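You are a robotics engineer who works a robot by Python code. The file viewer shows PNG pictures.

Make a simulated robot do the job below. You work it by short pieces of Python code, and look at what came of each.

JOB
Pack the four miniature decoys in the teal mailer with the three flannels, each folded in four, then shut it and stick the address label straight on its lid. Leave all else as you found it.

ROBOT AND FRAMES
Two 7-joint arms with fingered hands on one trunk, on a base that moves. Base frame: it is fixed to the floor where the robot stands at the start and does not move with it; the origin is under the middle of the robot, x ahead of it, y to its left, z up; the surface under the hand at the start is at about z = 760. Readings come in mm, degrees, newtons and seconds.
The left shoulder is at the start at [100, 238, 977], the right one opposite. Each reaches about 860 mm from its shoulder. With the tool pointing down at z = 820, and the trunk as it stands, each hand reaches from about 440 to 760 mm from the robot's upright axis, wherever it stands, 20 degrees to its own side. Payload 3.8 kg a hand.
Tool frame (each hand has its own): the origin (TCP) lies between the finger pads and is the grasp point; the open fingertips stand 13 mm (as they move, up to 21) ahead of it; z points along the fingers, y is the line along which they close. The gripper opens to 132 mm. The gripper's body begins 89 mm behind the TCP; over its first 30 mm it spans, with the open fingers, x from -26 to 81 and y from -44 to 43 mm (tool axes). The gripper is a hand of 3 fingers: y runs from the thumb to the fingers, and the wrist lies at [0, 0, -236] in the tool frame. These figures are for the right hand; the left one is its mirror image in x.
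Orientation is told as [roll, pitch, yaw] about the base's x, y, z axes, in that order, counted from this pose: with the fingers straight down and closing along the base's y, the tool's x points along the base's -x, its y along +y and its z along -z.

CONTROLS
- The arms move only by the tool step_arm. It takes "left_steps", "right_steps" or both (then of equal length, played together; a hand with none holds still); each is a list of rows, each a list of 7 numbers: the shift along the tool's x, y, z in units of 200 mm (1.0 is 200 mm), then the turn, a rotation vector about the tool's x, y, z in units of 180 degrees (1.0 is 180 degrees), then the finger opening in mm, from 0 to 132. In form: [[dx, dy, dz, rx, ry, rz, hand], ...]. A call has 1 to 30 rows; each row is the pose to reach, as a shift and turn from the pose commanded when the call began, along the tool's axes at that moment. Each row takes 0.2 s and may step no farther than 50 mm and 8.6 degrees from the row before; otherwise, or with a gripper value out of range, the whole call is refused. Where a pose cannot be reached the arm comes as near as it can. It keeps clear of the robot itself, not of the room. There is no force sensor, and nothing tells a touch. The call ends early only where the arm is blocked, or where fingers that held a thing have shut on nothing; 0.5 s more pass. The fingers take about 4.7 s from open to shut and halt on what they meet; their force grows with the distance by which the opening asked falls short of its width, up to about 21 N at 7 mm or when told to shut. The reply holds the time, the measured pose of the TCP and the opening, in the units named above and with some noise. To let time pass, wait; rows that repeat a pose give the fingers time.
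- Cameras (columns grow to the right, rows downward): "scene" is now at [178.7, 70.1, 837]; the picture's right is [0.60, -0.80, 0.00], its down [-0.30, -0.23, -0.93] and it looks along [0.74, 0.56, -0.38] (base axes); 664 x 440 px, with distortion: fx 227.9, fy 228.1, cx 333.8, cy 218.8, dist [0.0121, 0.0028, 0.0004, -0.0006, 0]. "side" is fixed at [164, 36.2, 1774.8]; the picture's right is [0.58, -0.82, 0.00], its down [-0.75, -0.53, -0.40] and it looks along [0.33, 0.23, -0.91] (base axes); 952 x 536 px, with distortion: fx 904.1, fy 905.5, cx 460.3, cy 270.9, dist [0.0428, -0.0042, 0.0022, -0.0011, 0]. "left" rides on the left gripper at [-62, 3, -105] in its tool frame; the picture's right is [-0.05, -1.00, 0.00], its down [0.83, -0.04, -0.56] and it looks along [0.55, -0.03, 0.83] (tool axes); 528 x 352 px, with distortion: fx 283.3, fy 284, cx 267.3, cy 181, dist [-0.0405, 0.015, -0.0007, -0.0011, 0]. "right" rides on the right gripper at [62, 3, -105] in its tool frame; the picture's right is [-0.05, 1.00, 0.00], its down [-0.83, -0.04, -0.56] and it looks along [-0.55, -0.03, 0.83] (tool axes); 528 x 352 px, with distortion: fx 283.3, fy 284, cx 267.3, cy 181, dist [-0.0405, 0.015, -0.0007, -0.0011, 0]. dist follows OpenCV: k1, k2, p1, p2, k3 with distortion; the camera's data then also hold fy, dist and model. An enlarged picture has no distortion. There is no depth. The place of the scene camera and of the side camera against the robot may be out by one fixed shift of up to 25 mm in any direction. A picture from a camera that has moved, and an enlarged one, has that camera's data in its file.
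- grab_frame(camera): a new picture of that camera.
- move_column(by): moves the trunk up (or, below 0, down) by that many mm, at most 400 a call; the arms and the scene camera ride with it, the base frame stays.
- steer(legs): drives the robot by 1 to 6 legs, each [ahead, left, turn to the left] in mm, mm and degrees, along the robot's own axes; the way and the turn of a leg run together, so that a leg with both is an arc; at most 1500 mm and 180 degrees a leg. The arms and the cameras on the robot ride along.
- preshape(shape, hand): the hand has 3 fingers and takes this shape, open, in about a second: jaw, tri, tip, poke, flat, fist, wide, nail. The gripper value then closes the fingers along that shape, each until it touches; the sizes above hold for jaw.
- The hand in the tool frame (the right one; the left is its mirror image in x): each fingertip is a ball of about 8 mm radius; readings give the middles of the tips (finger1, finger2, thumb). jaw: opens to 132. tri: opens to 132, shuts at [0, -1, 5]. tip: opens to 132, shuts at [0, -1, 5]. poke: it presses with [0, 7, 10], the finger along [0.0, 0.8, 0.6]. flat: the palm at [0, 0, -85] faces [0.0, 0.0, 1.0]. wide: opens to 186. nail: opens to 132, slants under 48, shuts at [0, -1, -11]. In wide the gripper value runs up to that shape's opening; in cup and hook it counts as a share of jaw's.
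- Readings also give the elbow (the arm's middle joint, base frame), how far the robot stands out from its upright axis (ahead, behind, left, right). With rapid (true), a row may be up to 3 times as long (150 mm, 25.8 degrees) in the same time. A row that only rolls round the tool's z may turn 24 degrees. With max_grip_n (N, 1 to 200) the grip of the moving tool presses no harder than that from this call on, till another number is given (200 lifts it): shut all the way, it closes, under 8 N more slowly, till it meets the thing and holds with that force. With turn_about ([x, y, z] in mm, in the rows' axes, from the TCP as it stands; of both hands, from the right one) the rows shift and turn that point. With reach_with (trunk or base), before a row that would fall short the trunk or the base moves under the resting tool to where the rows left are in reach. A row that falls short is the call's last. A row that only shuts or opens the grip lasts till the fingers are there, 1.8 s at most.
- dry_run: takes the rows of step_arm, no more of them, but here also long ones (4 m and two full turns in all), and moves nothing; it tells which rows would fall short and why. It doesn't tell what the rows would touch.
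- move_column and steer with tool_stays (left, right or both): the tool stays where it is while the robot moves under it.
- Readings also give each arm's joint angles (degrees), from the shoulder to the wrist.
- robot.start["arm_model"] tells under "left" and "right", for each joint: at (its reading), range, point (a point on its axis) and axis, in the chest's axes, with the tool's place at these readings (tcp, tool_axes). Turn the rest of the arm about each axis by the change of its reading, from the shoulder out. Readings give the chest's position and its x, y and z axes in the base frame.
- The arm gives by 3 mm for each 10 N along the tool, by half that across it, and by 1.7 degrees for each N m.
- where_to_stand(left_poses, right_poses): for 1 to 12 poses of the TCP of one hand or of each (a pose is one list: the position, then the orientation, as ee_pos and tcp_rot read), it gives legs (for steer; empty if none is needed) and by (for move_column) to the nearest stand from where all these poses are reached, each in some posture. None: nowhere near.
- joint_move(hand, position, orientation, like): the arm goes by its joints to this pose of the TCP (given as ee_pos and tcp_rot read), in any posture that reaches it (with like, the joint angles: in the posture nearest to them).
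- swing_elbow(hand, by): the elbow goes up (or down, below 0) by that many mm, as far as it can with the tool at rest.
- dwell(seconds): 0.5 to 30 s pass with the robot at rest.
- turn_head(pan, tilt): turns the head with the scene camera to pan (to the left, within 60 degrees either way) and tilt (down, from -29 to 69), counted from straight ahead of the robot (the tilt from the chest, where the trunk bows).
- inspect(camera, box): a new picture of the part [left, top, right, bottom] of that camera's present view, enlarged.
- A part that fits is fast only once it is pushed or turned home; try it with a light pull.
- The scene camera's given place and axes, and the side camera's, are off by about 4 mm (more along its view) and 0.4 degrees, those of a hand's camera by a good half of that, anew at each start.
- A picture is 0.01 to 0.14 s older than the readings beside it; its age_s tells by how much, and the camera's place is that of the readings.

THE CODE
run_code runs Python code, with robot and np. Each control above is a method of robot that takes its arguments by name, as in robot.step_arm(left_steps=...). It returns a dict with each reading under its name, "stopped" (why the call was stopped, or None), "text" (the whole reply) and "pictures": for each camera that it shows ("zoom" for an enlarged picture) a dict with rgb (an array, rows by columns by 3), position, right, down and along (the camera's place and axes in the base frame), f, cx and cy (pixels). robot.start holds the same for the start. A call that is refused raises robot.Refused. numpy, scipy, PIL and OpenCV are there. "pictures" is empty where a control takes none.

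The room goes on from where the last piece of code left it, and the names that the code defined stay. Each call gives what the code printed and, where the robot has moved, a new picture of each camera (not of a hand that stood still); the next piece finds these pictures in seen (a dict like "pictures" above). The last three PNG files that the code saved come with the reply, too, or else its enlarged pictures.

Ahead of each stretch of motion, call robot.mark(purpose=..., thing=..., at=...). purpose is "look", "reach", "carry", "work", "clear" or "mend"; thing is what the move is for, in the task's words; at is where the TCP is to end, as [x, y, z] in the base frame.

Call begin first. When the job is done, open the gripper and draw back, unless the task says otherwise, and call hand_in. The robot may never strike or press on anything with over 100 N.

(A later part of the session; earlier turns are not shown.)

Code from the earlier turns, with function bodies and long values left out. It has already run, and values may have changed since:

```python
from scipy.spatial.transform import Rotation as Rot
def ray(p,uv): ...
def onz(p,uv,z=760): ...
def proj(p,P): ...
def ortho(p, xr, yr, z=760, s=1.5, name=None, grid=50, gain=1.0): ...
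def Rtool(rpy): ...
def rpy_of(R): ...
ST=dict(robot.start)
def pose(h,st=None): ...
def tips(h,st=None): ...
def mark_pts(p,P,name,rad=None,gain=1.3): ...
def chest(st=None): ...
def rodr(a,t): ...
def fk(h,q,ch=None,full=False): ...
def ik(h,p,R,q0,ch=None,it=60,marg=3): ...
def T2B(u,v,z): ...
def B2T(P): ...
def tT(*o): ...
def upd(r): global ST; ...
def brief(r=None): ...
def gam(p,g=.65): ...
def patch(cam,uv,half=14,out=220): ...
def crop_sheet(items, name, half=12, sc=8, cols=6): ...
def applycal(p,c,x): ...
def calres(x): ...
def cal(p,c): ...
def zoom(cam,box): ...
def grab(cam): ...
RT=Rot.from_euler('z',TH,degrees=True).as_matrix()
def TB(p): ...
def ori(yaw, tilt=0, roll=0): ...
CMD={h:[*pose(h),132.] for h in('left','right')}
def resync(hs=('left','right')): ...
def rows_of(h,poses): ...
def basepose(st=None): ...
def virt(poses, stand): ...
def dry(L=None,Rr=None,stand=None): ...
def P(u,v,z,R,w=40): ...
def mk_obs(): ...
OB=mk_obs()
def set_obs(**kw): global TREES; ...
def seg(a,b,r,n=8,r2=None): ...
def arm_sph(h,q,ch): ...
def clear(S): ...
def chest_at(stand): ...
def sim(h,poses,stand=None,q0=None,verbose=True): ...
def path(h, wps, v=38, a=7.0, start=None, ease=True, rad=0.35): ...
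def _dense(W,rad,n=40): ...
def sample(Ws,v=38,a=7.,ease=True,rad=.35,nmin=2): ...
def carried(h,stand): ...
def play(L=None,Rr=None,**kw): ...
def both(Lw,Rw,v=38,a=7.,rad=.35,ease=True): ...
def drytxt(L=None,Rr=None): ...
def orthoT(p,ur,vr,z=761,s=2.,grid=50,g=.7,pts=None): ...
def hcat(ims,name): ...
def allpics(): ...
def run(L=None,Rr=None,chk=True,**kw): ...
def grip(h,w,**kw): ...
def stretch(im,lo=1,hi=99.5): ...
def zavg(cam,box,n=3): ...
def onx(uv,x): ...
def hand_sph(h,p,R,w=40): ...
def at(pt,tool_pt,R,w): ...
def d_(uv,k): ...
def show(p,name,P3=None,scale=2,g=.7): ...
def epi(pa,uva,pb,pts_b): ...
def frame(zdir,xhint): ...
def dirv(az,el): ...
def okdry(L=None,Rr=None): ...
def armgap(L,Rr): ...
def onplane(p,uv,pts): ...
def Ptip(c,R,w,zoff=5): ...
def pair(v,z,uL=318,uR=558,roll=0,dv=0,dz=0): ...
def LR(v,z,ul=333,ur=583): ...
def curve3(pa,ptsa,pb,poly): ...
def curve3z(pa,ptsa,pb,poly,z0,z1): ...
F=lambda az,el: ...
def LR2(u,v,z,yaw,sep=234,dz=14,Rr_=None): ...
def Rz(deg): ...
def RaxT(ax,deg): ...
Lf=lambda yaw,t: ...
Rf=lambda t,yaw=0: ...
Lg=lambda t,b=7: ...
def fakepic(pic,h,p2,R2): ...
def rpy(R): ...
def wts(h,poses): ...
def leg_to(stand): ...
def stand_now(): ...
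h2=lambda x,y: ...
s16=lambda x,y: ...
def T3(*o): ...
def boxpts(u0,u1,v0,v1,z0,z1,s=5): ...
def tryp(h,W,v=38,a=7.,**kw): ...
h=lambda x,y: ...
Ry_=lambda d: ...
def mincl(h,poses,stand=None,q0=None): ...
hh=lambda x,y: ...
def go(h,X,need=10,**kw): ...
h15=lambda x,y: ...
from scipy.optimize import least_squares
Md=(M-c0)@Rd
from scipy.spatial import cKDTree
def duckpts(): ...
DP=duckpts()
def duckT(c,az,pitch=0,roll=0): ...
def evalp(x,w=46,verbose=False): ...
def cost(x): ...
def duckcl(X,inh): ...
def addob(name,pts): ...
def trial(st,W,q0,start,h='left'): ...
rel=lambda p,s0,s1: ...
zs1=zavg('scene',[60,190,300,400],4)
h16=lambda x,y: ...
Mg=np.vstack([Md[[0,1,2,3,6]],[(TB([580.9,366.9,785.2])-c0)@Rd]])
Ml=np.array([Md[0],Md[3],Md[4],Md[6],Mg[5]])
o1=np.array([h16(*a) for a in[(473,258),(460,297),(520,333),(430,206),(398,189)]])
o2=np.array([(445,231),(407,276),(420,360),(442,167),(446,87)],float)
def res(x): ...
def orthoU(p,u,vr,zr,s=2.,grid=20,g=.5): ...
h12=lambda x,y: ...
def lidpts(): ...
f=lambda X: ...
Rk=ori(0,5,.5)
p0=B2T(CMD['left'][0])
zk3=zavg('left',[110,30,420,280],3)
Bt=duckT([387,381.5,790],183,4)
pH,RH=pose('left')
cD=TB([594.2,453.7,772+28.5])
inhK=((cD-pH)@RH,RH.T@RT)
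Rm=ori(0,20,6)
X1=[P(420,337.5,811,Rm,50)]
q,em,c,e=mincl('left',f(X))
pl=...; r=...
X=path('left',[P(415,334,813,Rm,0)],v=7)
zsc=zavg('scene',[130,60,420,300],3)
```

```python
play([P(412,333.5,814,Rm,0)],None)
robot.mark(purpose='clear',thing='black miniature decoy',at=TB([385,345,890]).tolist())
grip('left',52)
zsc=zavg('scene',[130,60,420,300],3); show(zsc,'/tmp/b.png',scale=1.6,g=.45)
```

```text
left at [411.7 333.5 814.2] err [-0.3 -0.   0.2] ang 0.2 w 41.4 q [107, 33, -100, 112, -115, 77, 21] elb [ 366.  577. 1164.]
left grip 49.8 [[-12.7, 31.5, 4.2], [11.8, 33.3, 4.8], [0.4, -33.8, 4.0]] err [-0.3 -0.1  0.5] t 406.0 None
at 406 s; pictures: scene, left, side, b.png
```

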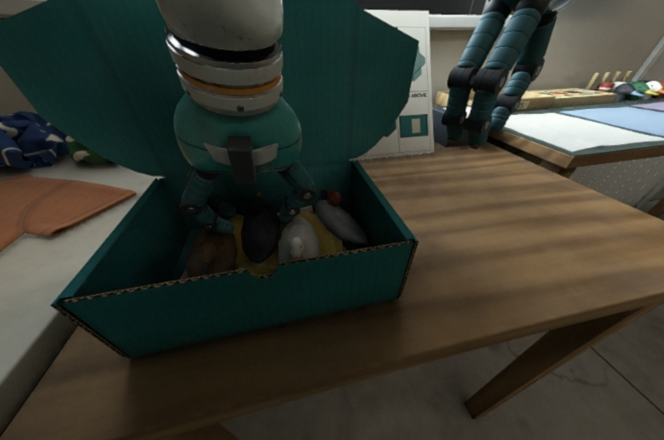

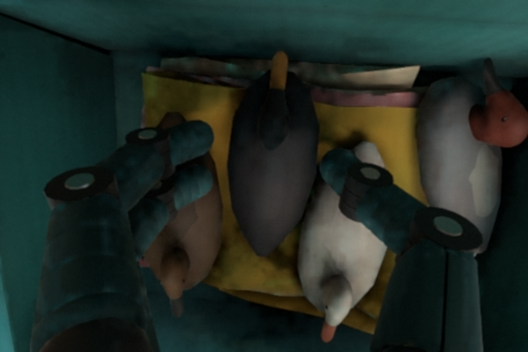

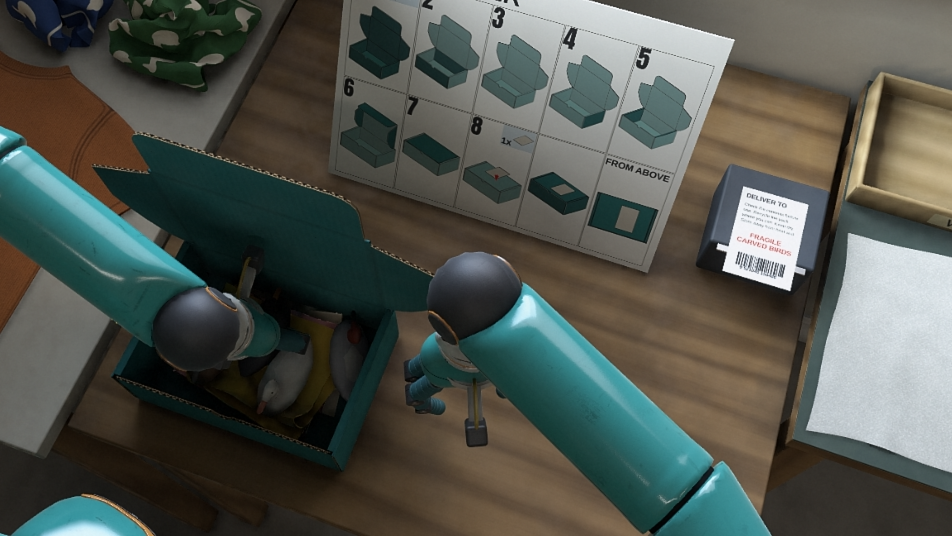

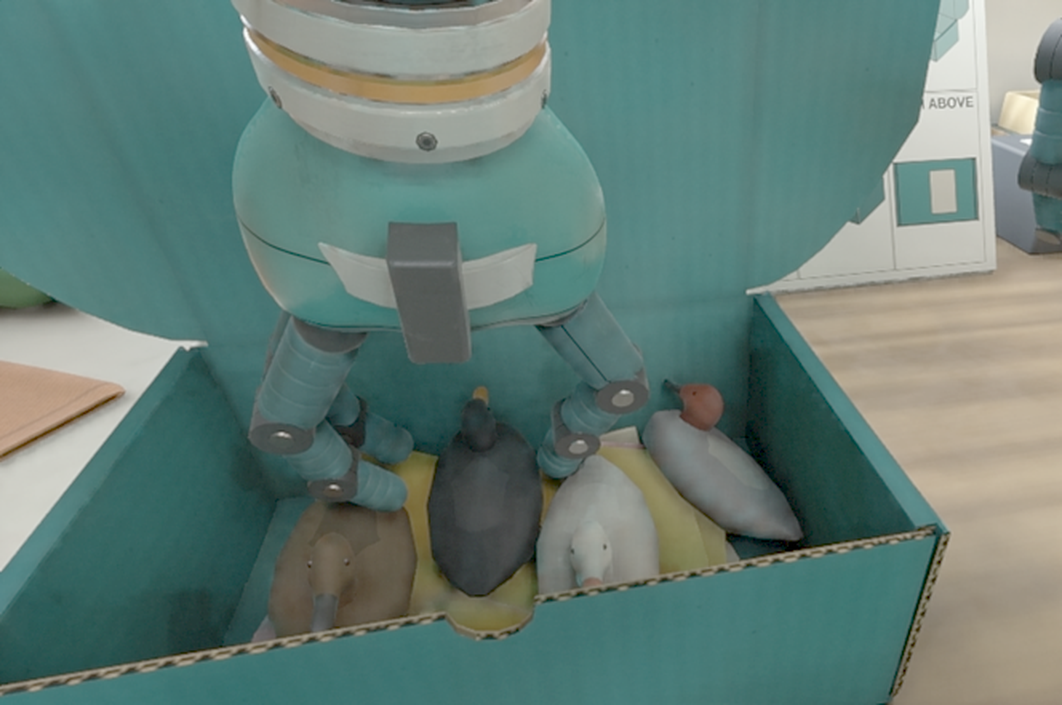

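```python
X=[P(411.5,333.5,819,Rm,50),P(410,333.5,829,Rm,50)]
X+=path('left',[P(398,335,885,Rm,50),P(380,450,915,ori(0,18,0),44),P(375,520,935,ori(0,15,-5),40)],v=30,start=X[-1])
r=go('left',X,need={'hbrown':-5,'hwhite':-5,'hlid':8})
zs2=zavg('side',[160,270,370,450],4); orthoT(zs2,(300,480),(195,450),z=787,s=4,grid=20,g=.5).save('/tmp/b.png')
zsc=zavg('scene',[130,150,420,310],4); show(zsc,'/tmp/a.png',scale=1.6,g=.45)
```

```text
12 ik 0.1 {'hlid': (19, 0), 'hwhite': (8, 0), 'hgrey': (35, 0), 'hbrown': (3, 0)} elb [ 214.  810. 1246.]
left ikerr 0.1 head 172 qend [111.  86. -94. 139. -99.  65. -10.] {'hbox': (41, 0), 'hlid': (19, 0), 'hwhite': (8, 0), 'hgrey': (35, 0), 'hbrown': (3, 0)}
left at [374.6 520.  935.6] err [-0.4 -0.   0.6] ang 0.3 w 39.5 q [111, 86, -93, 140, -99, 65, -10] elb [ 213.  810. 1245.]
at 409 s; pictures: scene, left, side, b.png, a.png
```

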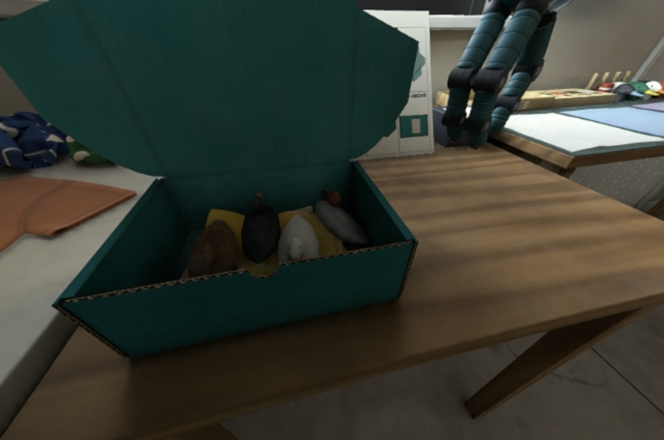

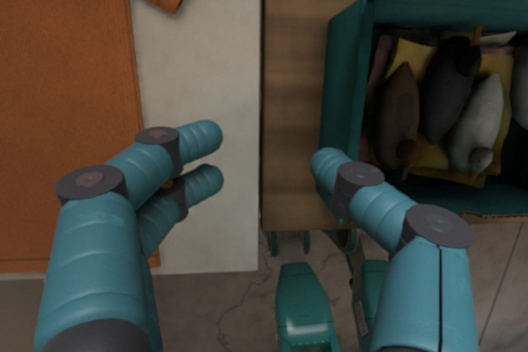

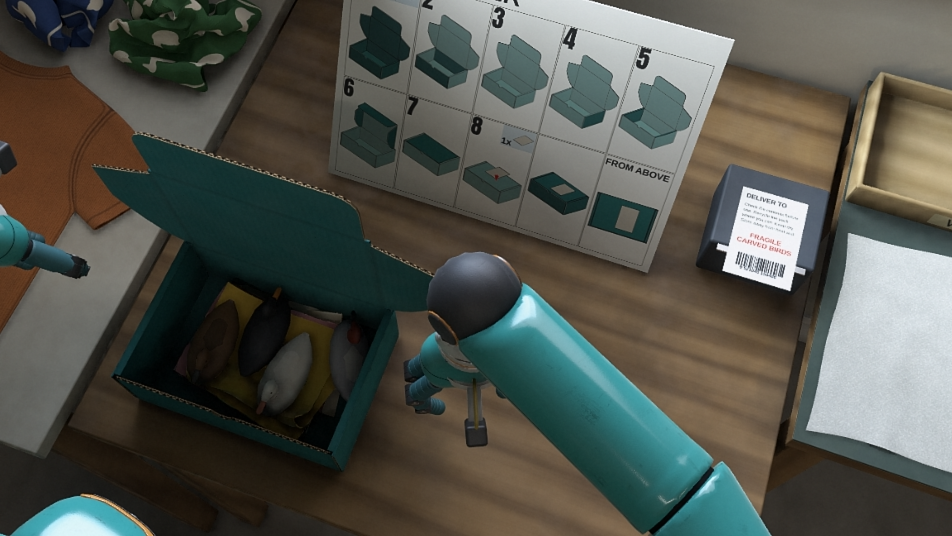

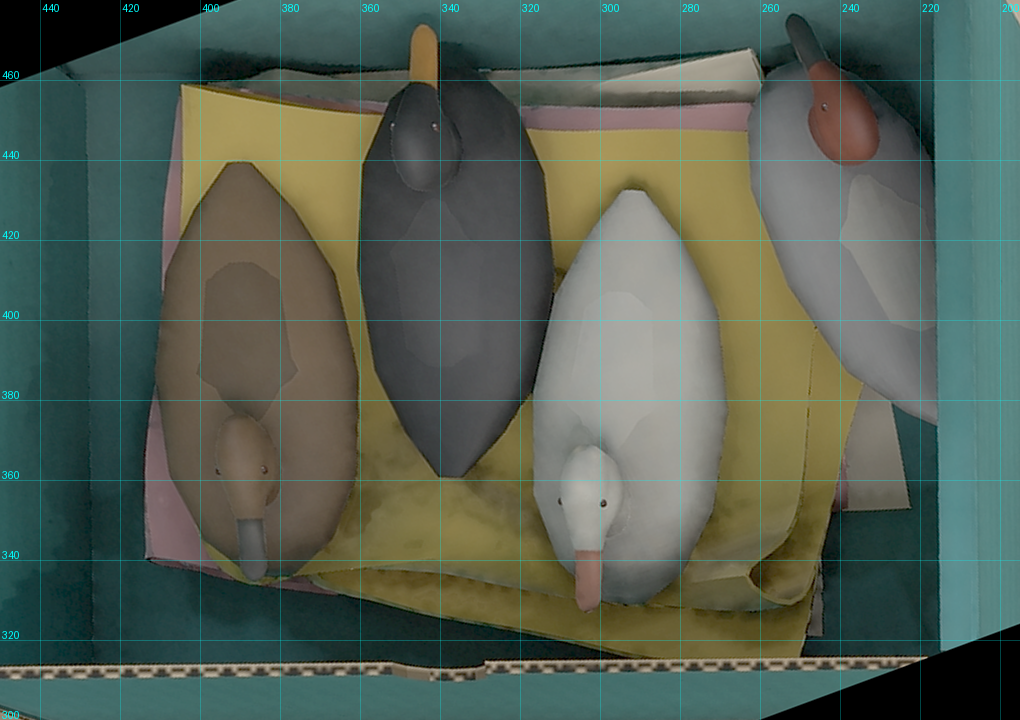

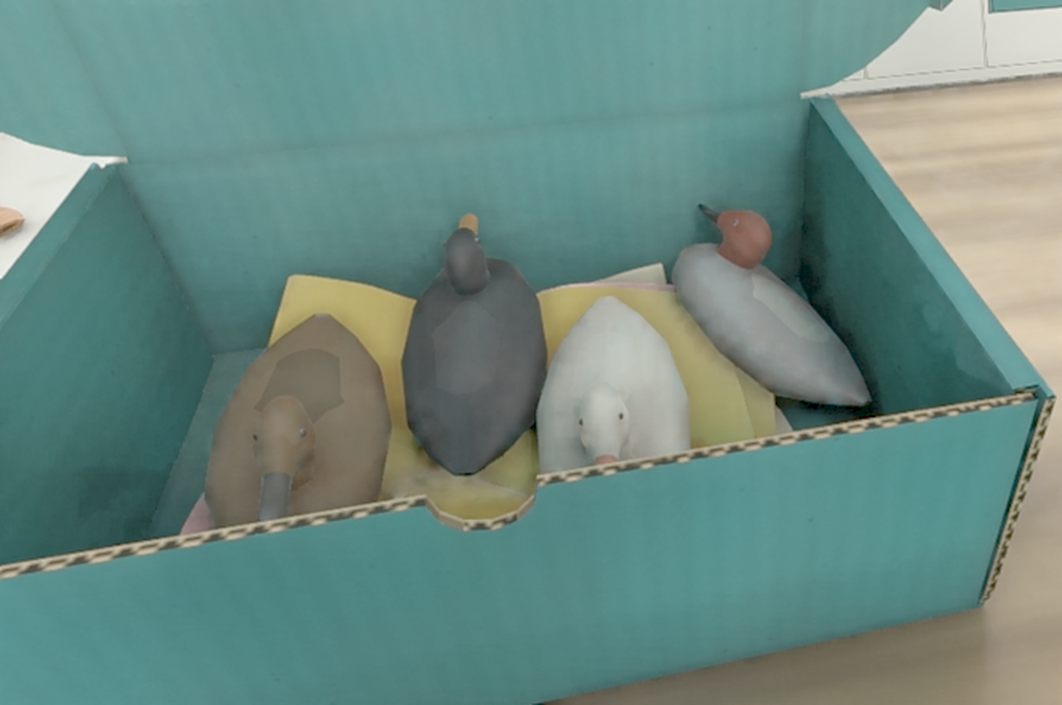

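```python
# refit grey with the tail seen by the scene camera
Ml2=np.vstack([Ml,[[-55,0,10.5]]])
o3=np.array([h16(*a) for a in[(770,270),(749,291),(778,326),(736,223),(700,206),(868,403)]])
def res(x):
    Q=Ml2@(RT@Rz(25)@Rot.from_rotvec(x[3:6]).as_matrix()).T+TB(x[:3])
    return np.r_[(proj(zsc,Q)-o3)[[3,4,5]].ravel()*2,(proj(zs1,Q[:5])-o1).ravel(),(proj(zs2g,Q[:5])-o2).ravel()*.5]
zs2g=zavg('side',[300,290,420,420],1)
s=least_squares(res,[420,237,782,.5,-.1,0]); print(s.x[:3].round(1),np.degrees(s.x[3:]).round(1),np.abs(s.fun).round(1))
Gt=DP@(Rz(25)@Rot.from_rotvec(s.x[3:6]).as_matrix()).T+s.x[:3]; addob('grey',Gt)
print('min v',Gt[Gt[:,1].argmin()].round(1),'tail',Gt[Gt[:,0].argmin()].round(1))
tg=cKDTree(Gt)
for u_ in (380,388,396,404,412):
    zz=np.arange(815,770,-.5); d,i=tg.query(np.c_[np.full(len(zz),u_),np.full(len(zz),214),zz]); k=np.argmax(d<8)
    print(u_,'ball z',zz[k],'normal',((np.array([u_,214,zz[k]])-Gt[i[k]])/d[k]).round(2))
addob('white',duckT([381,293,785.5],176,6)); addob('brown',duckT([386,386,788],182,3)); addob('black',duckT([412,337,788],0,4))
def Pthumb(c,R,w): return (TB(c)-R@np.array([0,-(w/2+9),4]),R,w)
for tl in (-6,-10,-14):
    Rn_=ori(90,tl); p=Pthumb([396,214,791],Rn_,112); S=hand_sph('right',*p); print(tl,B2T(p[0]).round(0),{k:round(v,1) for k,v in clear(S).items() if v<30},{k:round(v,1) for k,v in clear(S[:-4]).items() if v<30})
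print((np.c_[(S[:,:3]-p[0])@p[1],S[:,3]])[-14:].round(0).tolist())
```

```text
[420.5 236.8 781.7] [31.2 -8.6 -1.3] [0.7 0.3 4.2 0.7 0.6 1.2 4.3 1.2 1.3 1.7 0.4 1.4 1.9 0.6 2.3 3.5 1.6 2.8
 2.1 2.2 3.9 1.3 1.7 1.3 0.1 6.8]
min v [386.4 207.6 777.9] tail [369.5 214.1 783.8]
380 ball z 795.5 normal [-0.06 -0.58  0.81]
388 ball z 795.5 normal [-0.17 -0.38  0.91]
396 ball z 795.5 normal [-0.04 -0.69  0.72]
404 ball z 795.0 normal [ 0.17 -0.47  0.87]
412 ball z 794.0 normal [ 0.13 -0.45  0.88]
-6 [331. 214. 795.] {'box': 2.4, 'grey': -4.6} {'box': 2.9, 'grey': 11.5}
-10 [331. 215. 795.] {'box': 2.3, 'grey': -4.6} {'box': 4.4, 'grey': 10.7}
-14 [331. 215. 795.] {'box': 2.3, 'grey': -4.5} {'box': 5.8, 'grey': 9.8}
[[-0.0, -28.0, -95.0, 12.0], [-0.0, -34.0, -86.0, 12.0], [0.0, -39.0, -77.0, 12.0], [-0.0, -45.0, -68.0, 12.0], [0.0, -50.0, -59.0, 12.0], [-0.0, -56.0, -50.0, 12.0], [-0.0, -56.0, -50.0, 12.0], [0.0, -58.0, -39.0, 11.0], [-0.0, -60.0, -29.0, 10.0], [0.0, -62.0, -18.0, 10.0], [0.0, -62.0, -18.0, 10.0], [0.0, -63.0, -10.0, 9.0], [-0.0, -64.0, -3.0, 9.0], [-0.0, -65.0, 5.0, 8.0]]
at 409 s; pictures: 1191_zoom.png
```

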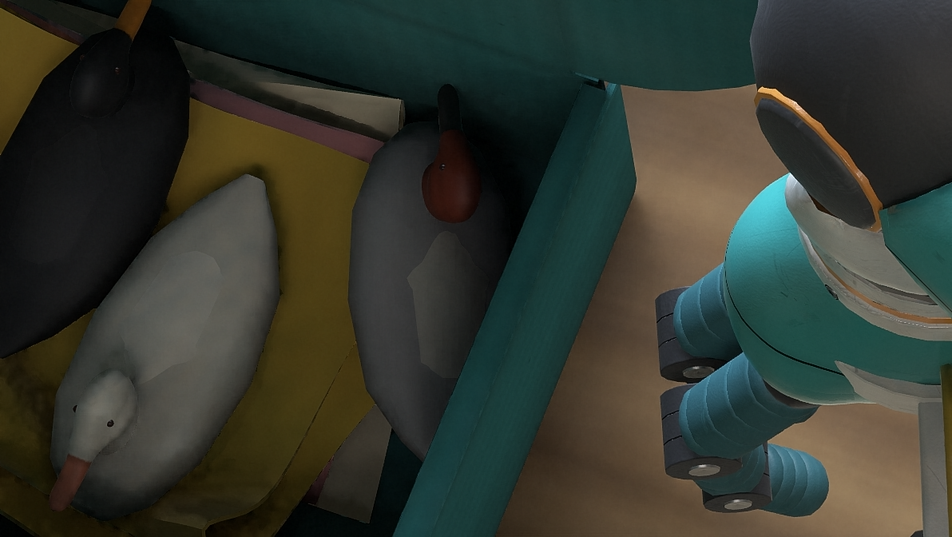

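```python
Rn_=ori(90,-10)
UL=467.5  # lid mid-plane, left hand's frame (to be measured)
def flap_pose(th,psi,v,w,d0=47,ul=None,zc=1004):
    ul=ul or UL; t=np.radians(th); ed=np.array([-np.sin(t),0,np.cos(t)]); en=np.array([-np.cos(t),0,-np.sin(t)])
    c=np.array([ul,v,zc])+d0*ed-6*np.sin(np.radians(psi))*en
    return Ptip(c,RaxT([0,1,0],-(th+psi))@ori(-90,90),w)
WL=[P(390,535,1020,ori(-40,45,0),28),flap_pose(0,0,475,16)]
WR=[P(345,130,900,ori(70,-5),90),Pthumb([396,216,862],Rn_,112)]
XL,XR=both(WL,WR,v=30,a=7)
print(len(XL),mincl('left',XL)); print(mincl('right',XR)); print(armgap(XL,XR))
ql=mincl('left',XL)[0]
XF=[flap_pose(0,0,v,14) for v in(450,425,405)]+[flap_pose(0,p,405,14) for p in (16,32)]+[flap_pose(t,32,405,14) for t in range(10,111,10)]
q=ql
for p in XF[2::3]+XF[-1:]:
    q,e=ik('left',p[0],p[1],q,chest(),marg=1); print(B2T(p[0]).round(0),q.round(0),round(e,1))
# clearance to the fixed part of the lid only
lidlow=cKDTree(np.array([[UL,a[1],a[2]] for a in OB['lid'] if a[2]<=1003])@RT.T)
print([round((lidlow.query(hand_sph('left',*p)[:,:3])[0]-hand_sph('left',*p)[:,3]).min()) for p in XF])
print(dry(XL,XR)['text'][:150])
```

```text
18 (array([  45.1278237 ,   63.70637467,  -20.31815896,   92.34957194,
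        -26.13066642,   65.84303955, -171.        ]), np.float64(7.68681740678423), {'hlid': (35, 17)}, array([ 187.,  814., 1020.]))
(array([  86.85411605,   44.05689326,  -69.01588693,  123.53043397,
         80.45078969, -102.76691957,  -83.43475906]), np.float64(0.25656514948870646), {'hbox': (12, 16)}, array([ 335.,  -41., 1089.]))
arm gap (207, 17) pinch distance [440, 436, 432, 430, 427, 425, 420, 413, 406, 397, 389, 380, 373, 366, 360, 354, 351, 350]
None
[ 468.  410. 1051.] [  50.   59.  -26.   98.  -31.   56. -167.] 0.1
[ 462.  410. 1051.] [  45.   11.   21.  102.  -82.   99. -171.] 49.4
[ 440.  410. 1042.] [  39.   12.   17.  117.  -83.   99. -171.] 131.7
[ 424.  410. 1023.] [  33.   16.   11.  130.  -88.   99. -171.] 227.7
[421. 410. 999.] [  80.   79.  -87.  107. -159.  -49. -171.] 0.0
[422. 410. 991.] [  79.   78.  -84.  105. -163.  -49. -171.] 22.6
[32, 31, 28, 31, 29, 29, 29, 29, 29, 28, 25, 21, 17, 12, 6, -1]
every row is in reach
left fingertips at the last pose, as now bent (base frame): [[356.0, 586.0, 1063.0], [356.0, 586.0, 1039.0], [300.0, 573.0, 1051
at 409 s; pictures: scene, side
```

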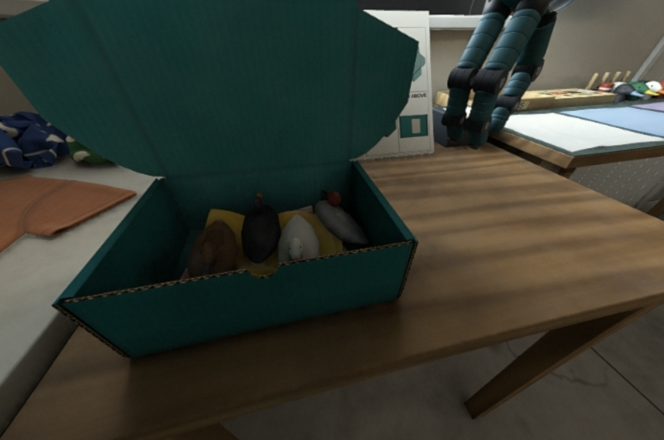

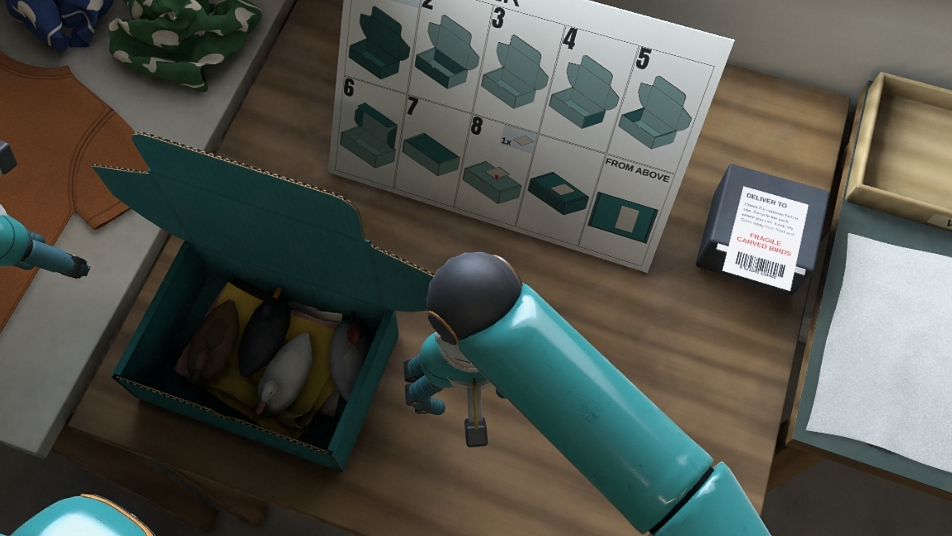

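```python
def tipsT(R,w):  # tip centres relative to the TCP, table axes
    return np.array([[-12,w/2+8,5],[12,w/2+8,5],[0,-(w/2+9),4]])@R.T@RT
def flap_pose(th,psi,v,w,dT=64,inc=22,ul=None,zc=1004):
    ul=ul or UL; R=RaxT([0,1,0],-psi)@ori(90,-(90-inc)); t=tipsT(R,w)
    fi=t[:2][t[:2,0].argmax()]; thb=t[2]
    c=np.array([-(thb[0]+fi[0])/2, -thb[1], dT-thb[2]])      # TCP relative to the crease, flap upright
    Rt=Rot.from_euler('y',-th,degrees=True).as_matrix()
    return (TB(Rt@c+[ul,v,zc]),RaxT([0,1,0],-th)@R,w)
for w in (12,14,16):
  for psi in (25,30,35,40):
    t=tipsT(RaxT([0,1,0],-psi)@ori(90,-68),w); fi=t[:2][t[:2,0].argmax()]; print(w,psi,'gap',round(t[2,0]-fi[0]-16,1),'lever',round(t[2,2]-fi[2],1),end=' | ')
  print()
for inc in (22,30):
    WL=[P(385,540,1030,ori(45,0,-35),28),flap_pose(0,0,470,14,inc=inc,dT=75)]
    XL,XR=both(WL,WR,v=30,a=7)
    print(len(XL),mincl('left',XL))
    ql=mincl('left',XL)[0]
    XF=[flap_pose(0,0,v,14,inc=inc,dT=d) for v,d in((450,66),(425,58),(405,56))]+[flap_pose(0,p,405,14,inc=inc,dT=d) for p,d in ((17,60),(35,64))]+[flap_pose(t,35,405,14,inc=inc) for t in range(10,121,10)]
    q=ql
    for i,p in enumerate(XF):
        q,e=ik('left',p[0],p[1],q,chest(),marg=1)
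        if i%4==0: print(B2T(p[0]).round(0),q.round(0),round(e,1))
    print([round((lidlow.query(hand_sph('left',*p)[:,:3])[0]-hand_sph('left',*p)[:,3]).min()) for p in XF])
```

```text
12 25 gap 5.4 lever 22.7 | 12 30 gap 3.4 lever 24.5 | 12 35 gap 1.2 lever 26.1 | 12 40 gap -1.2 lever 27.5 | 
14 25 gap 7.2 lever 23.5 | 14 30 gap 5.1 lever 25.5 | 14 35 gap 2.8 lever 27.2 | 14 40 gap 0.4 lever 28.7 | 
16 25 gap 9.0 lever 24.4 | 16 30 gap 6.8 lever 26.5 | 16 35 gap 4.4 lever 28.3 | 16 40 gap 1.9 lever 30.0 | 
20 (array([101.07498316,  87.82570974, -87.82683673,  99.02004812,
        -7.15804712,  56.27829338,   0.53687091]), np.float64(0.1744570687337681), {'hlid': (28, 19)}, array([ 203.,  823., 1223.]))
[ 467.  454. 1071.] [101.  86. -88. 101.  -7.  53.   1.] 0.0
[ 463.  409. 1060.] [ 90.  87. -77. 116. -10.  27. -31.] 0.0
[ 428.  409. 1044.] [ 48.  84. -41. 128.  -3.  13. -86.] 0.1
[ 412.  409. 1009.] [  24.   60.  -22.  122.  -20.   25. -124.] 0.0
[421. 409. 972.] [  25.   39.  -15.  101.  -31.   55. -160.] 0.0
[51, 42, 40, 35, 31, 31, 31, 30, 30, 30, 30, 30, 27, 23, 15, 6, -3]
19 (array([105.3438297 ,  87.50152038, -87.65623721,  99.69655531,
       -17.31016008,  56.86061789,  10.66632352]), np.float64(0.18022814505742904), {'hlid': (29, 18)}, array([ 205.,  819., 1234.]))
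[ 467.  453. 1072.] [105.  86. -88. 101. -18.  53.  11.] 0.0
[ 463.  408. 1060.] [ 98.  89. -83. 121. -29.  21.  -9.] 0.1
[ 428.  408. 1044.] [ 47.  86. -41. 135. -37.  -1. -51.] 0.2
[ 411.  408. 1009.] [ 15.  40.  -9. 125. -59.  28. -95.] 0.1
[421. 408. 972.] [  20.   17.    2.  100.  -50.   66. -150.] 0.0
[52, 43, 41, 36, 31, 31, 31, 31, 31, 31, 31, 30, 30, 25, 20, 10, 0]
at 409 s; pictures: none, as the robot has not moved
```

```python
WL=[P(385,540,1030,ori(45,0,-35),28),flap_pose(0,0,470,14,inc=20,dT=68)]
XL,XR=both(WL,WR,v=30,a=7)
print(mincl('left',XL)[2],mincl('right',XR)[2])
robot.mark(purpose='mend',thing='grey miniature decoy',at=XR[-1][0].tolist())
r=run(XL,XR)
print(ST['right_fingertips'],ST['left_fingertips'])
pr=zavg('right',[0,0,528,352],3); show(pr,'/tmp/a.png',scale=2,g=.45)
pl=zavg('left',[0,0,528,352],3); show(pl,'/tmp/b.png',scale=2,g=.55)
```

```text
{'hlid': (28, 19)} {'hbox': (12, 18)}
left ikerr 0.2 head 275 qend [ 99.  88. -88.  99.  -4.  56.  -3.] {'hlid': (28, 19)}
right ikerr 0.2 head 179 qend [  87.   44.  -69.  124.   80. -103.  -83.] {'hbox': (12, 18)}
left at [ 467.   473.7 1073.5] err [ 0.  -0.1  0.1] ang 0.3 w 13.4 q [99, 87, -88, 99, -5, 56, -3] elb [ 204.  823. 1218.]
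right at [330.9 217.2 865.8] err [-0.1  0.5 -0.1] ang 0.2 w 110.7 q [89, 45, -72, 124, 82, -100, -83] elb [ 338.  -41. 1104.]
[[12.4, 63.1, 5.9], [-12.2, 63.1, 5.2], [-0.1, -66.0, 4.0]] [[-12.1, 14.2, 5.2], [12.4, 14.1, 5.5], [0.3, -15.6, 3.4]]
at 413 s; pictures: scene, right, left, side, a.png, b.png
```

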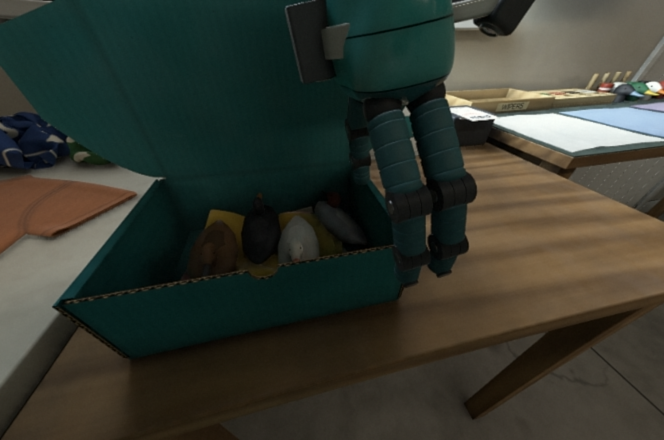

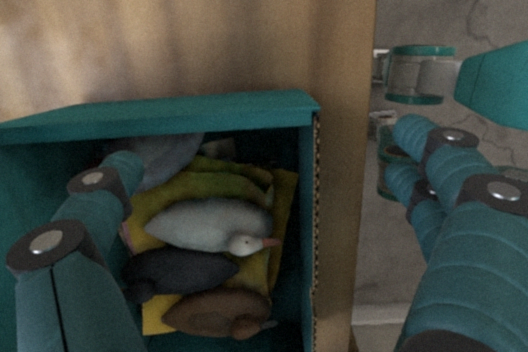

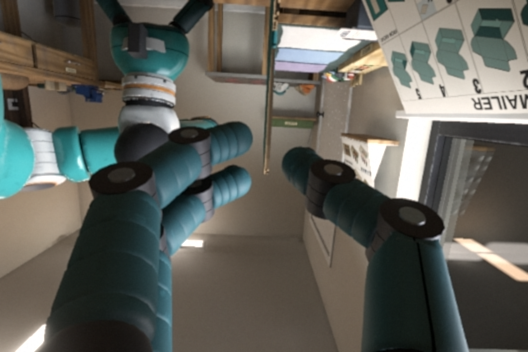

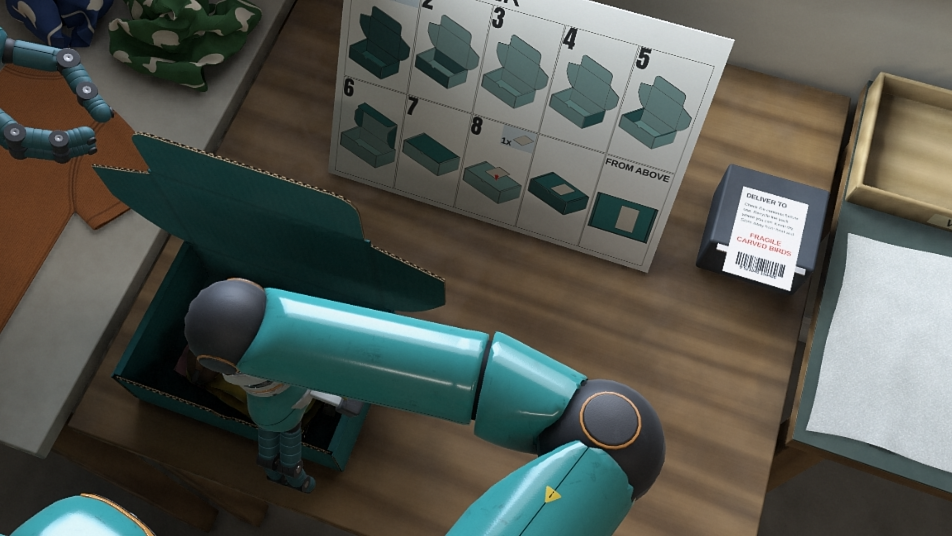

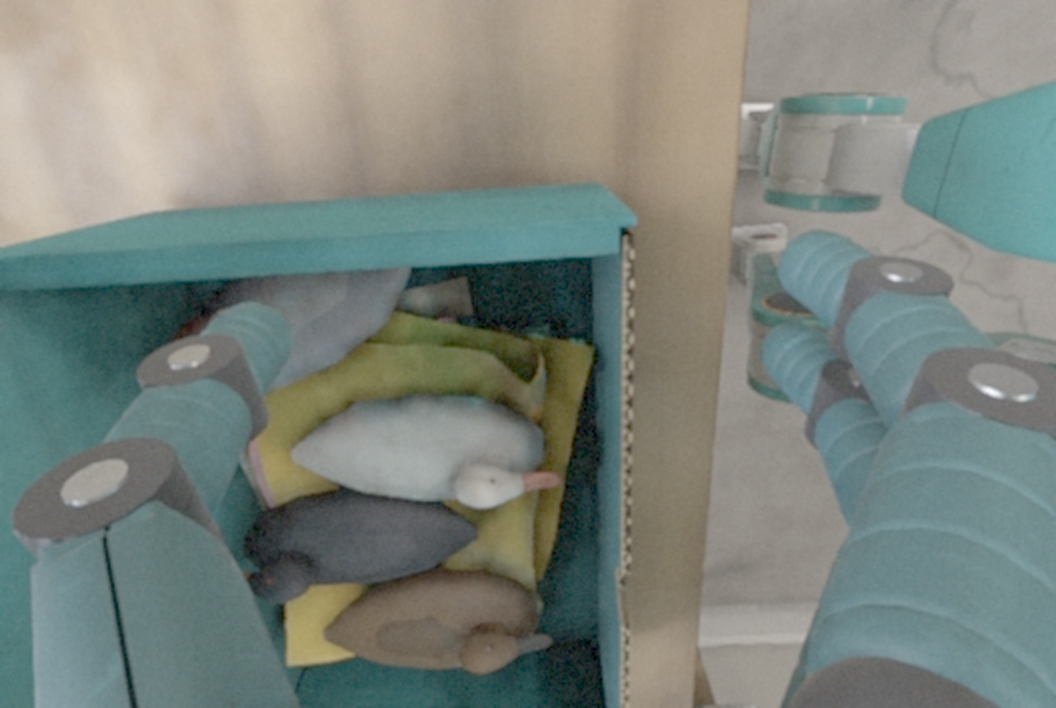

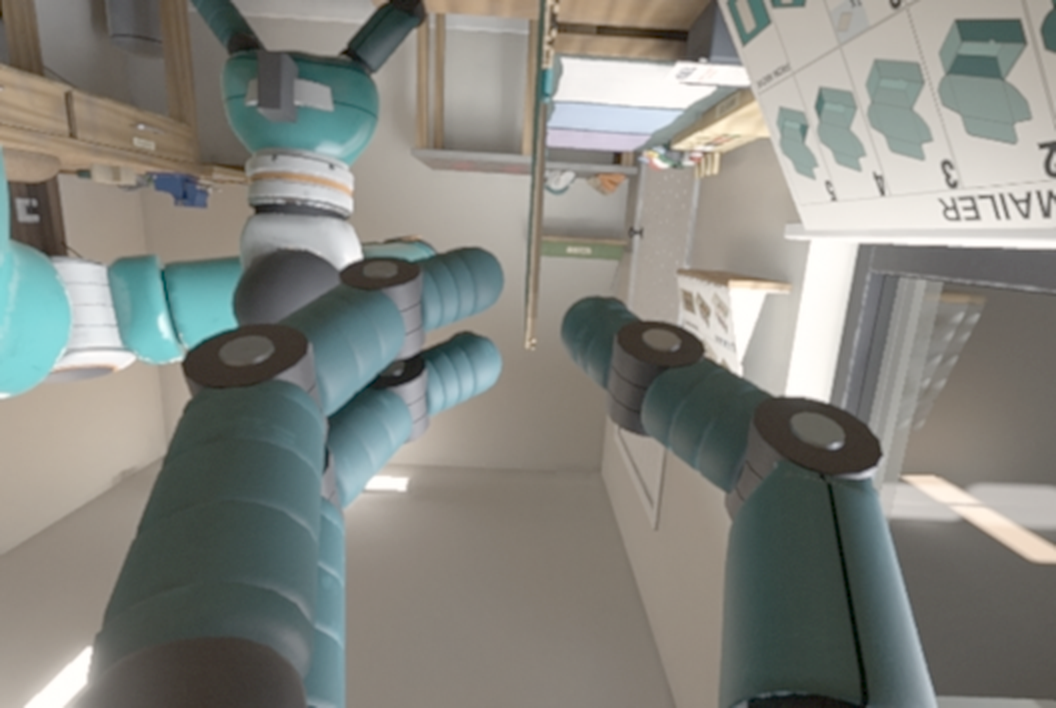

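```python
print('inner',[B2T(onz(pr,hh(*q),844)).round(1) for q in((100,287),(400,266),(590,256))],'outer',[B2T(onz(pr,hh(*q),844)).round(1) for q in((100,250),(400,234),(634,222))])
print('base outer',[B2T(onz(pr,hh(*q),760)).round(1) for q in((160,211),(597,184))],'front rim',[B2T(onz(pr,hh(*q),844)).round(1) for q in((628,240),(628,560))])
print('white bill',T3((pr,hh(559,481)),(zsc,h16(607,462))), 'tail',T3((pr,hh(293,456)),(zsc,h16(610,297))))
show(pr,'/tmp/a.png',P3=np.vstack([Gt[::29]@RT.T,tips('right')]),scale=2,g=.45)
def onu(p,uv,u):
    o,d=ray(p,uv); o=B2T(o); d=B2T(d); return o+d*(u-o[0])/d[0]
def onv(p,uv,v):
    o,d=ray(p,uv); o=B2T(o); d=B2T(d); return o+d*(v-o[1])/d[1]
print('flap top',onv(pl,hh(531,348),418).round(1),'mid',onv(pl,hh(536,200),432).round(1),'crease',onv(pl,hh(547,85),435).round(1),B2T(pl['position']).round(1))
```

```text
inner [array([442.1, 207. , 844. ]), array([364. , 205.2, 844. ]), array([316.2, 204.9, 844. ])] outer [array([438.6, 197.6, 844. ]), array([362.9, 197.2, 844. ]), array([305.4, 197. , 844. ])]
base outer [array([477.4, 198.7, 760. ]), array([306.1, 196.8, 760. ])] front rim [array([306.8, 201.3, 844. ]), array([304.7, 304.1, 844. ])]
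white bill (array([327.3, 294.9, 818. ]), [3.4, 3.4]) tail (array([429.9, 289.9, 795.9]), [0.9, 0.9])
flap top [ 468.6  418.  1087.4] mid [ 467.4  432.  1040.6] crease [ 468.7  435.  1010.7] [ 463.7  597.7 1048.7]
at 413 s; pictures: a.png
```

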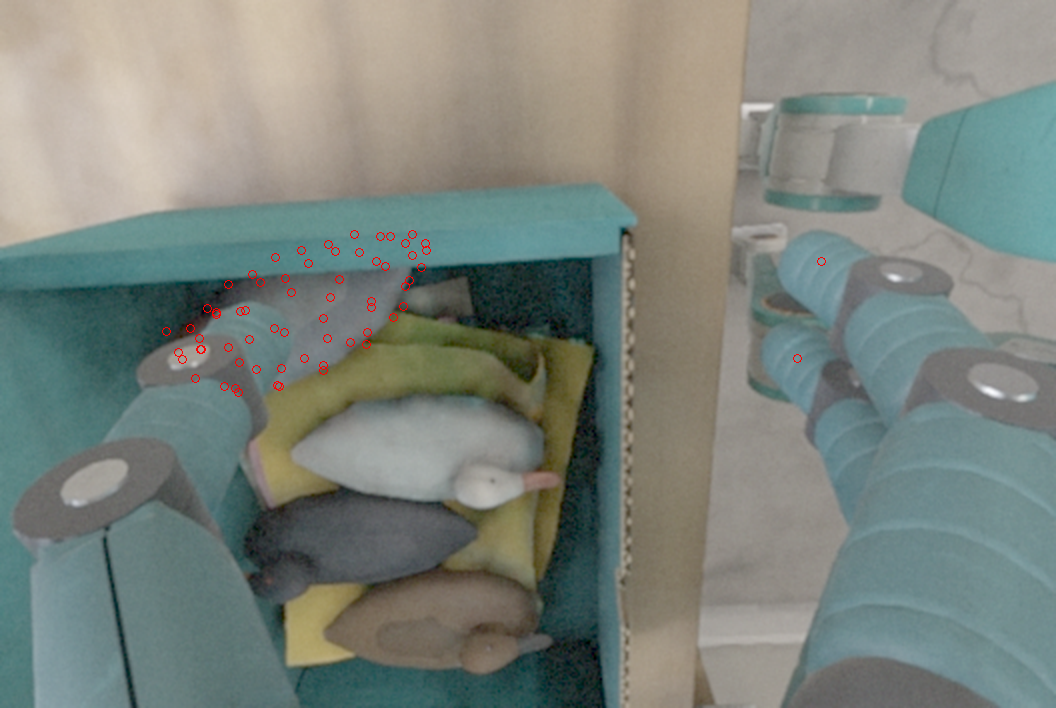

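```python
X=path('right',[Pthumb([395,216,815],Rn_,112),Pthumb([395,215.5,795.5],Rn_,112)],v=14)
r=go('right',X,need={'hgrey':-4,'hbox':1})
za=zavg('scene',[280,150,440,280],3)
X=[Pthumb([395-5*t,215.5+16*t,795.5-1.5*min(1,3*t)],Rn_,112) for t in (.15,.35,.55,.75,.9,1)]
play(None,X); print(ST['right_fingertips'])
zb=zavg('scene',[280,150,440,280],3)
hcat([show(za,None,scale=1,g=.45),show(zb,None,scale=1,g=.45)],'/tmp/a.png')
pr2=zavg('right',[0,60,330,280],3); show(pr2,'/tmp/b.png',scale=2,g=.45)
```

```text
7 ik 0.2 {'hbox': (4, 1), 'hgrey': (-2, 6)} elb [ 330.  -40. 1067.]
right ikerr 0.2 head 180 qend [ 84.  43. -78. 120.  72. -95. -85.] {'hbox': (4, 1), 'hgrey': (-2, 6)}
right at [329.8 216.6 799.3] err [-0.2  0.4 -0.1] ang 0.2 w 110.7 q [83, 42, -78, 120, 72, -95, -84] elb [ 330.  -40. 1066.]
right at [325.3 232.4 798.5] err [0.3 0.2 0.6] ang 0.3 w 111.4 q [84, 40, -78, 119, 72, -96, -82] elb [ 334.  -24. 1061.]
[[12.4, 63.1, 5.9], [-12.2, 63.1, 5.2], [-0.1, -66.0, 4.0]]
at 417 s; pictures: scene, right, side, a.png, b.png
```

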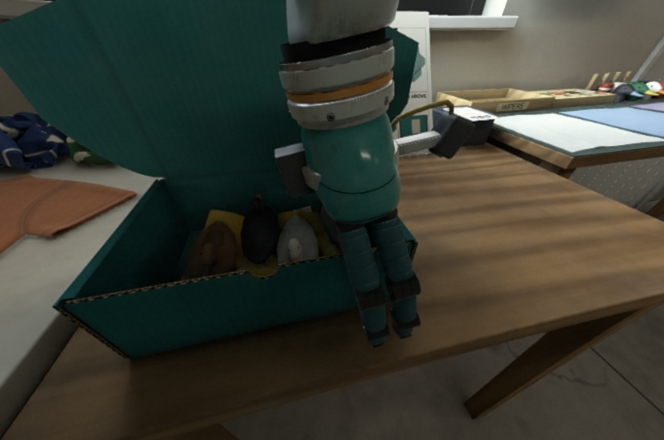

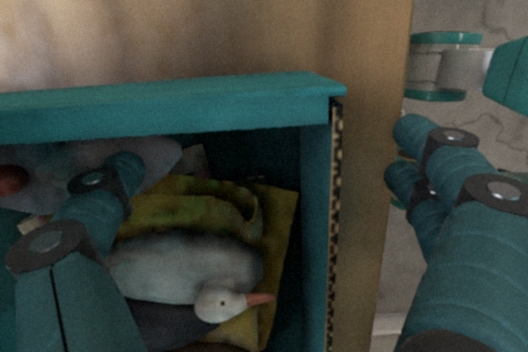

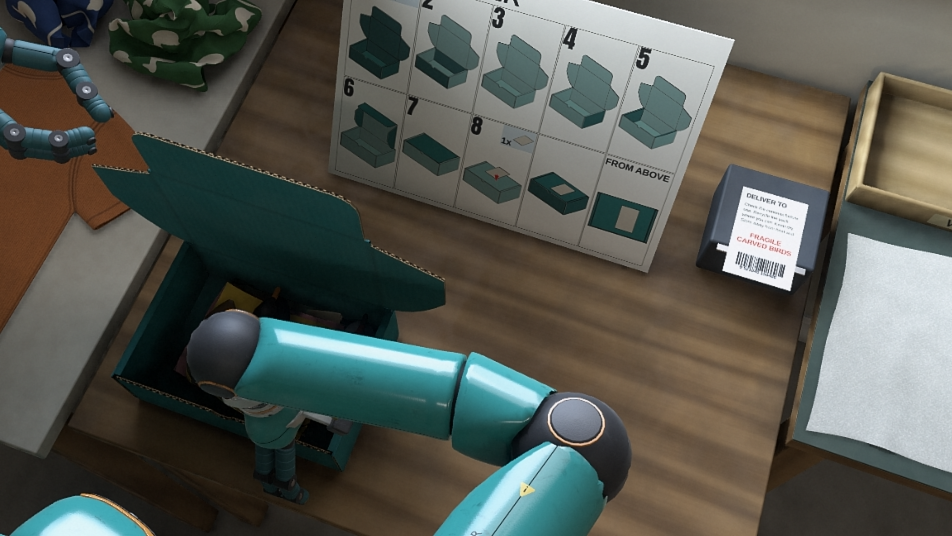

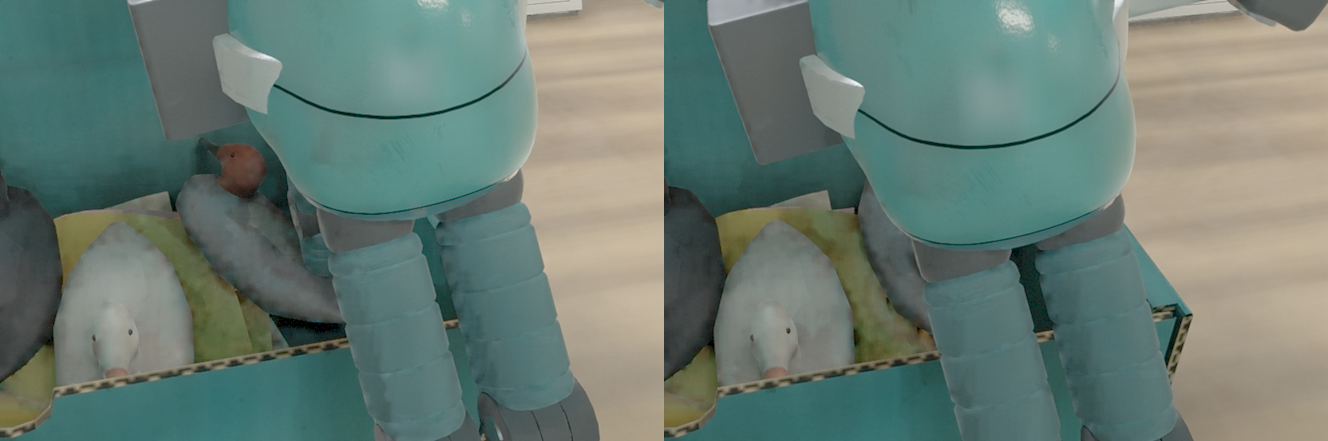

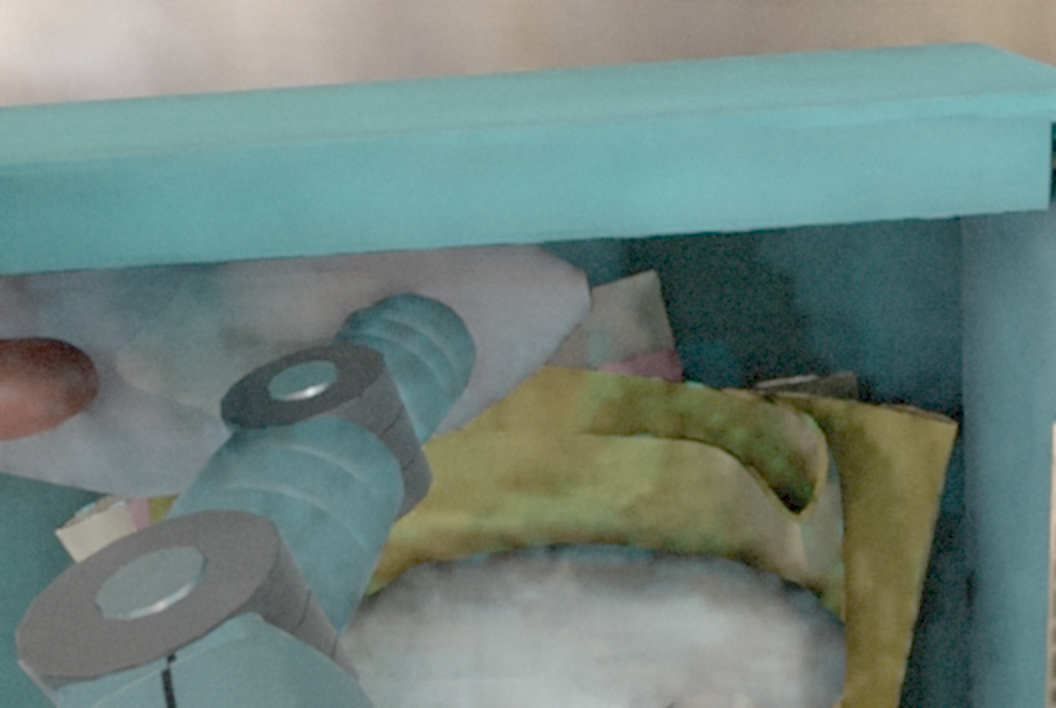

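```python
for z_ in (778,784): print('tail',B2T(onz(pr2,hh(590,295),z_)).round(1))
print('head back',B2T(onz(pr2,hh(55,385),806)).round(1),'thumb',B2T(tips('right')[2]).round(1),'cam',B2T(pr2['position']).round(1))
zc=zavg('right',[0,110,210,250],6); show(zc,'/tmp/a.png',scale=2,g=.4)
zs2=zavg('side',[260,280,400,360],3); show(zs2,'/tmp/b.png',scale=1,g=.45)
```

```text
tail [368.1 229.9 778. ]
tail [366.1 228.  784. ]
head back [432.2 230.5 806. ] thumb [391.3 231.5 794.8] cam [321.9 188.5 913.5]
at 418 s; pictures: a.png, b.png
```

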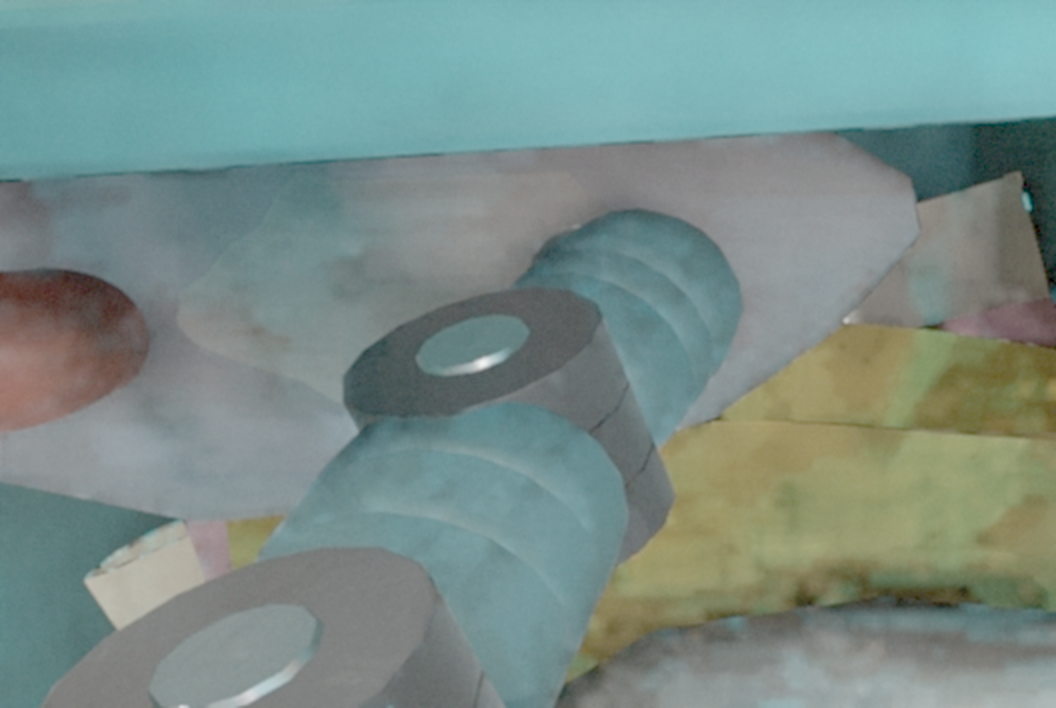

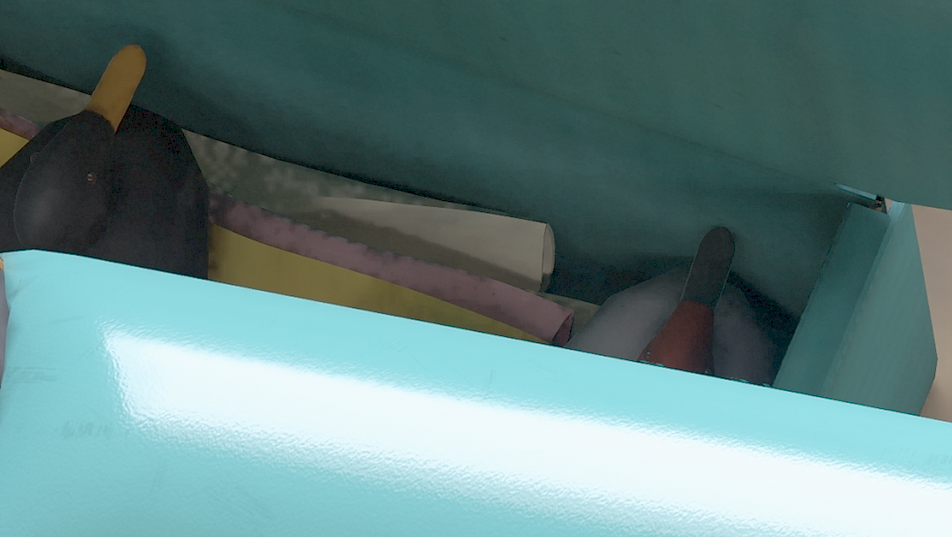

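```python
Ma=np.array([Md[7],Md[8],Md[0],Md[2]]); oa=np.array([hh(*a) for a in[(912,182),(920,235),(180,318),(580,177)]])
Mb=np.array([Mg[5],Md[6]]); ob=np.array([(721,230),(648,355)],float)
def res(x):
    Rr_=RT@Rot.from_rotvec(x[3:6]).as_matrix()
    return np.r_[(proj(zc,Ma@Rr_.T+TB(x[:3]+np.array([0,1.5,0])))-oa).ravel(),(proj(zs2,Mb@Rr_.T+TB(x[:3]))-ob).ravel(),(x[2]-779)*1.5]
s=least_squares(res,[418,235,779,.3,-.1,0]); print(s.x[:3].round(1),np.degrees(s.x[3:]).round(1),np.abs(s.fun).round(1))
Gt=DP@Rot.from_rotvec(s.x[3:6]).as_matrix().T+s.x[:3]; addob('grey',Gt)
depth=np.interp(472-Gt[:,0],[0,12,22,40,73,132,157],[0,24,36,52,72,72,0]); m=Gt[:,2]>843-depth-2
print('min v',Gt[Gt[:,1].argmin()].round(1),'min v within wing outline',Gt[m][Gt[m][:,1].argmin()].round(1),'bottom',Gt[:,2].min().round(1))
```

```text
[417.2 232.8 784.7] [21.2 -3.2  5.2] [3.  1.7 3.1 2.7 8.4 0.3 8.  1.1 1.9 6.3 1.5 1.  8.6]
min v [419.2 208.8 783.1] min v within wing outline [419.2 208.8 783.1] bottom 769.8
at 418 s; pictures: none, as the robot has not moved
```

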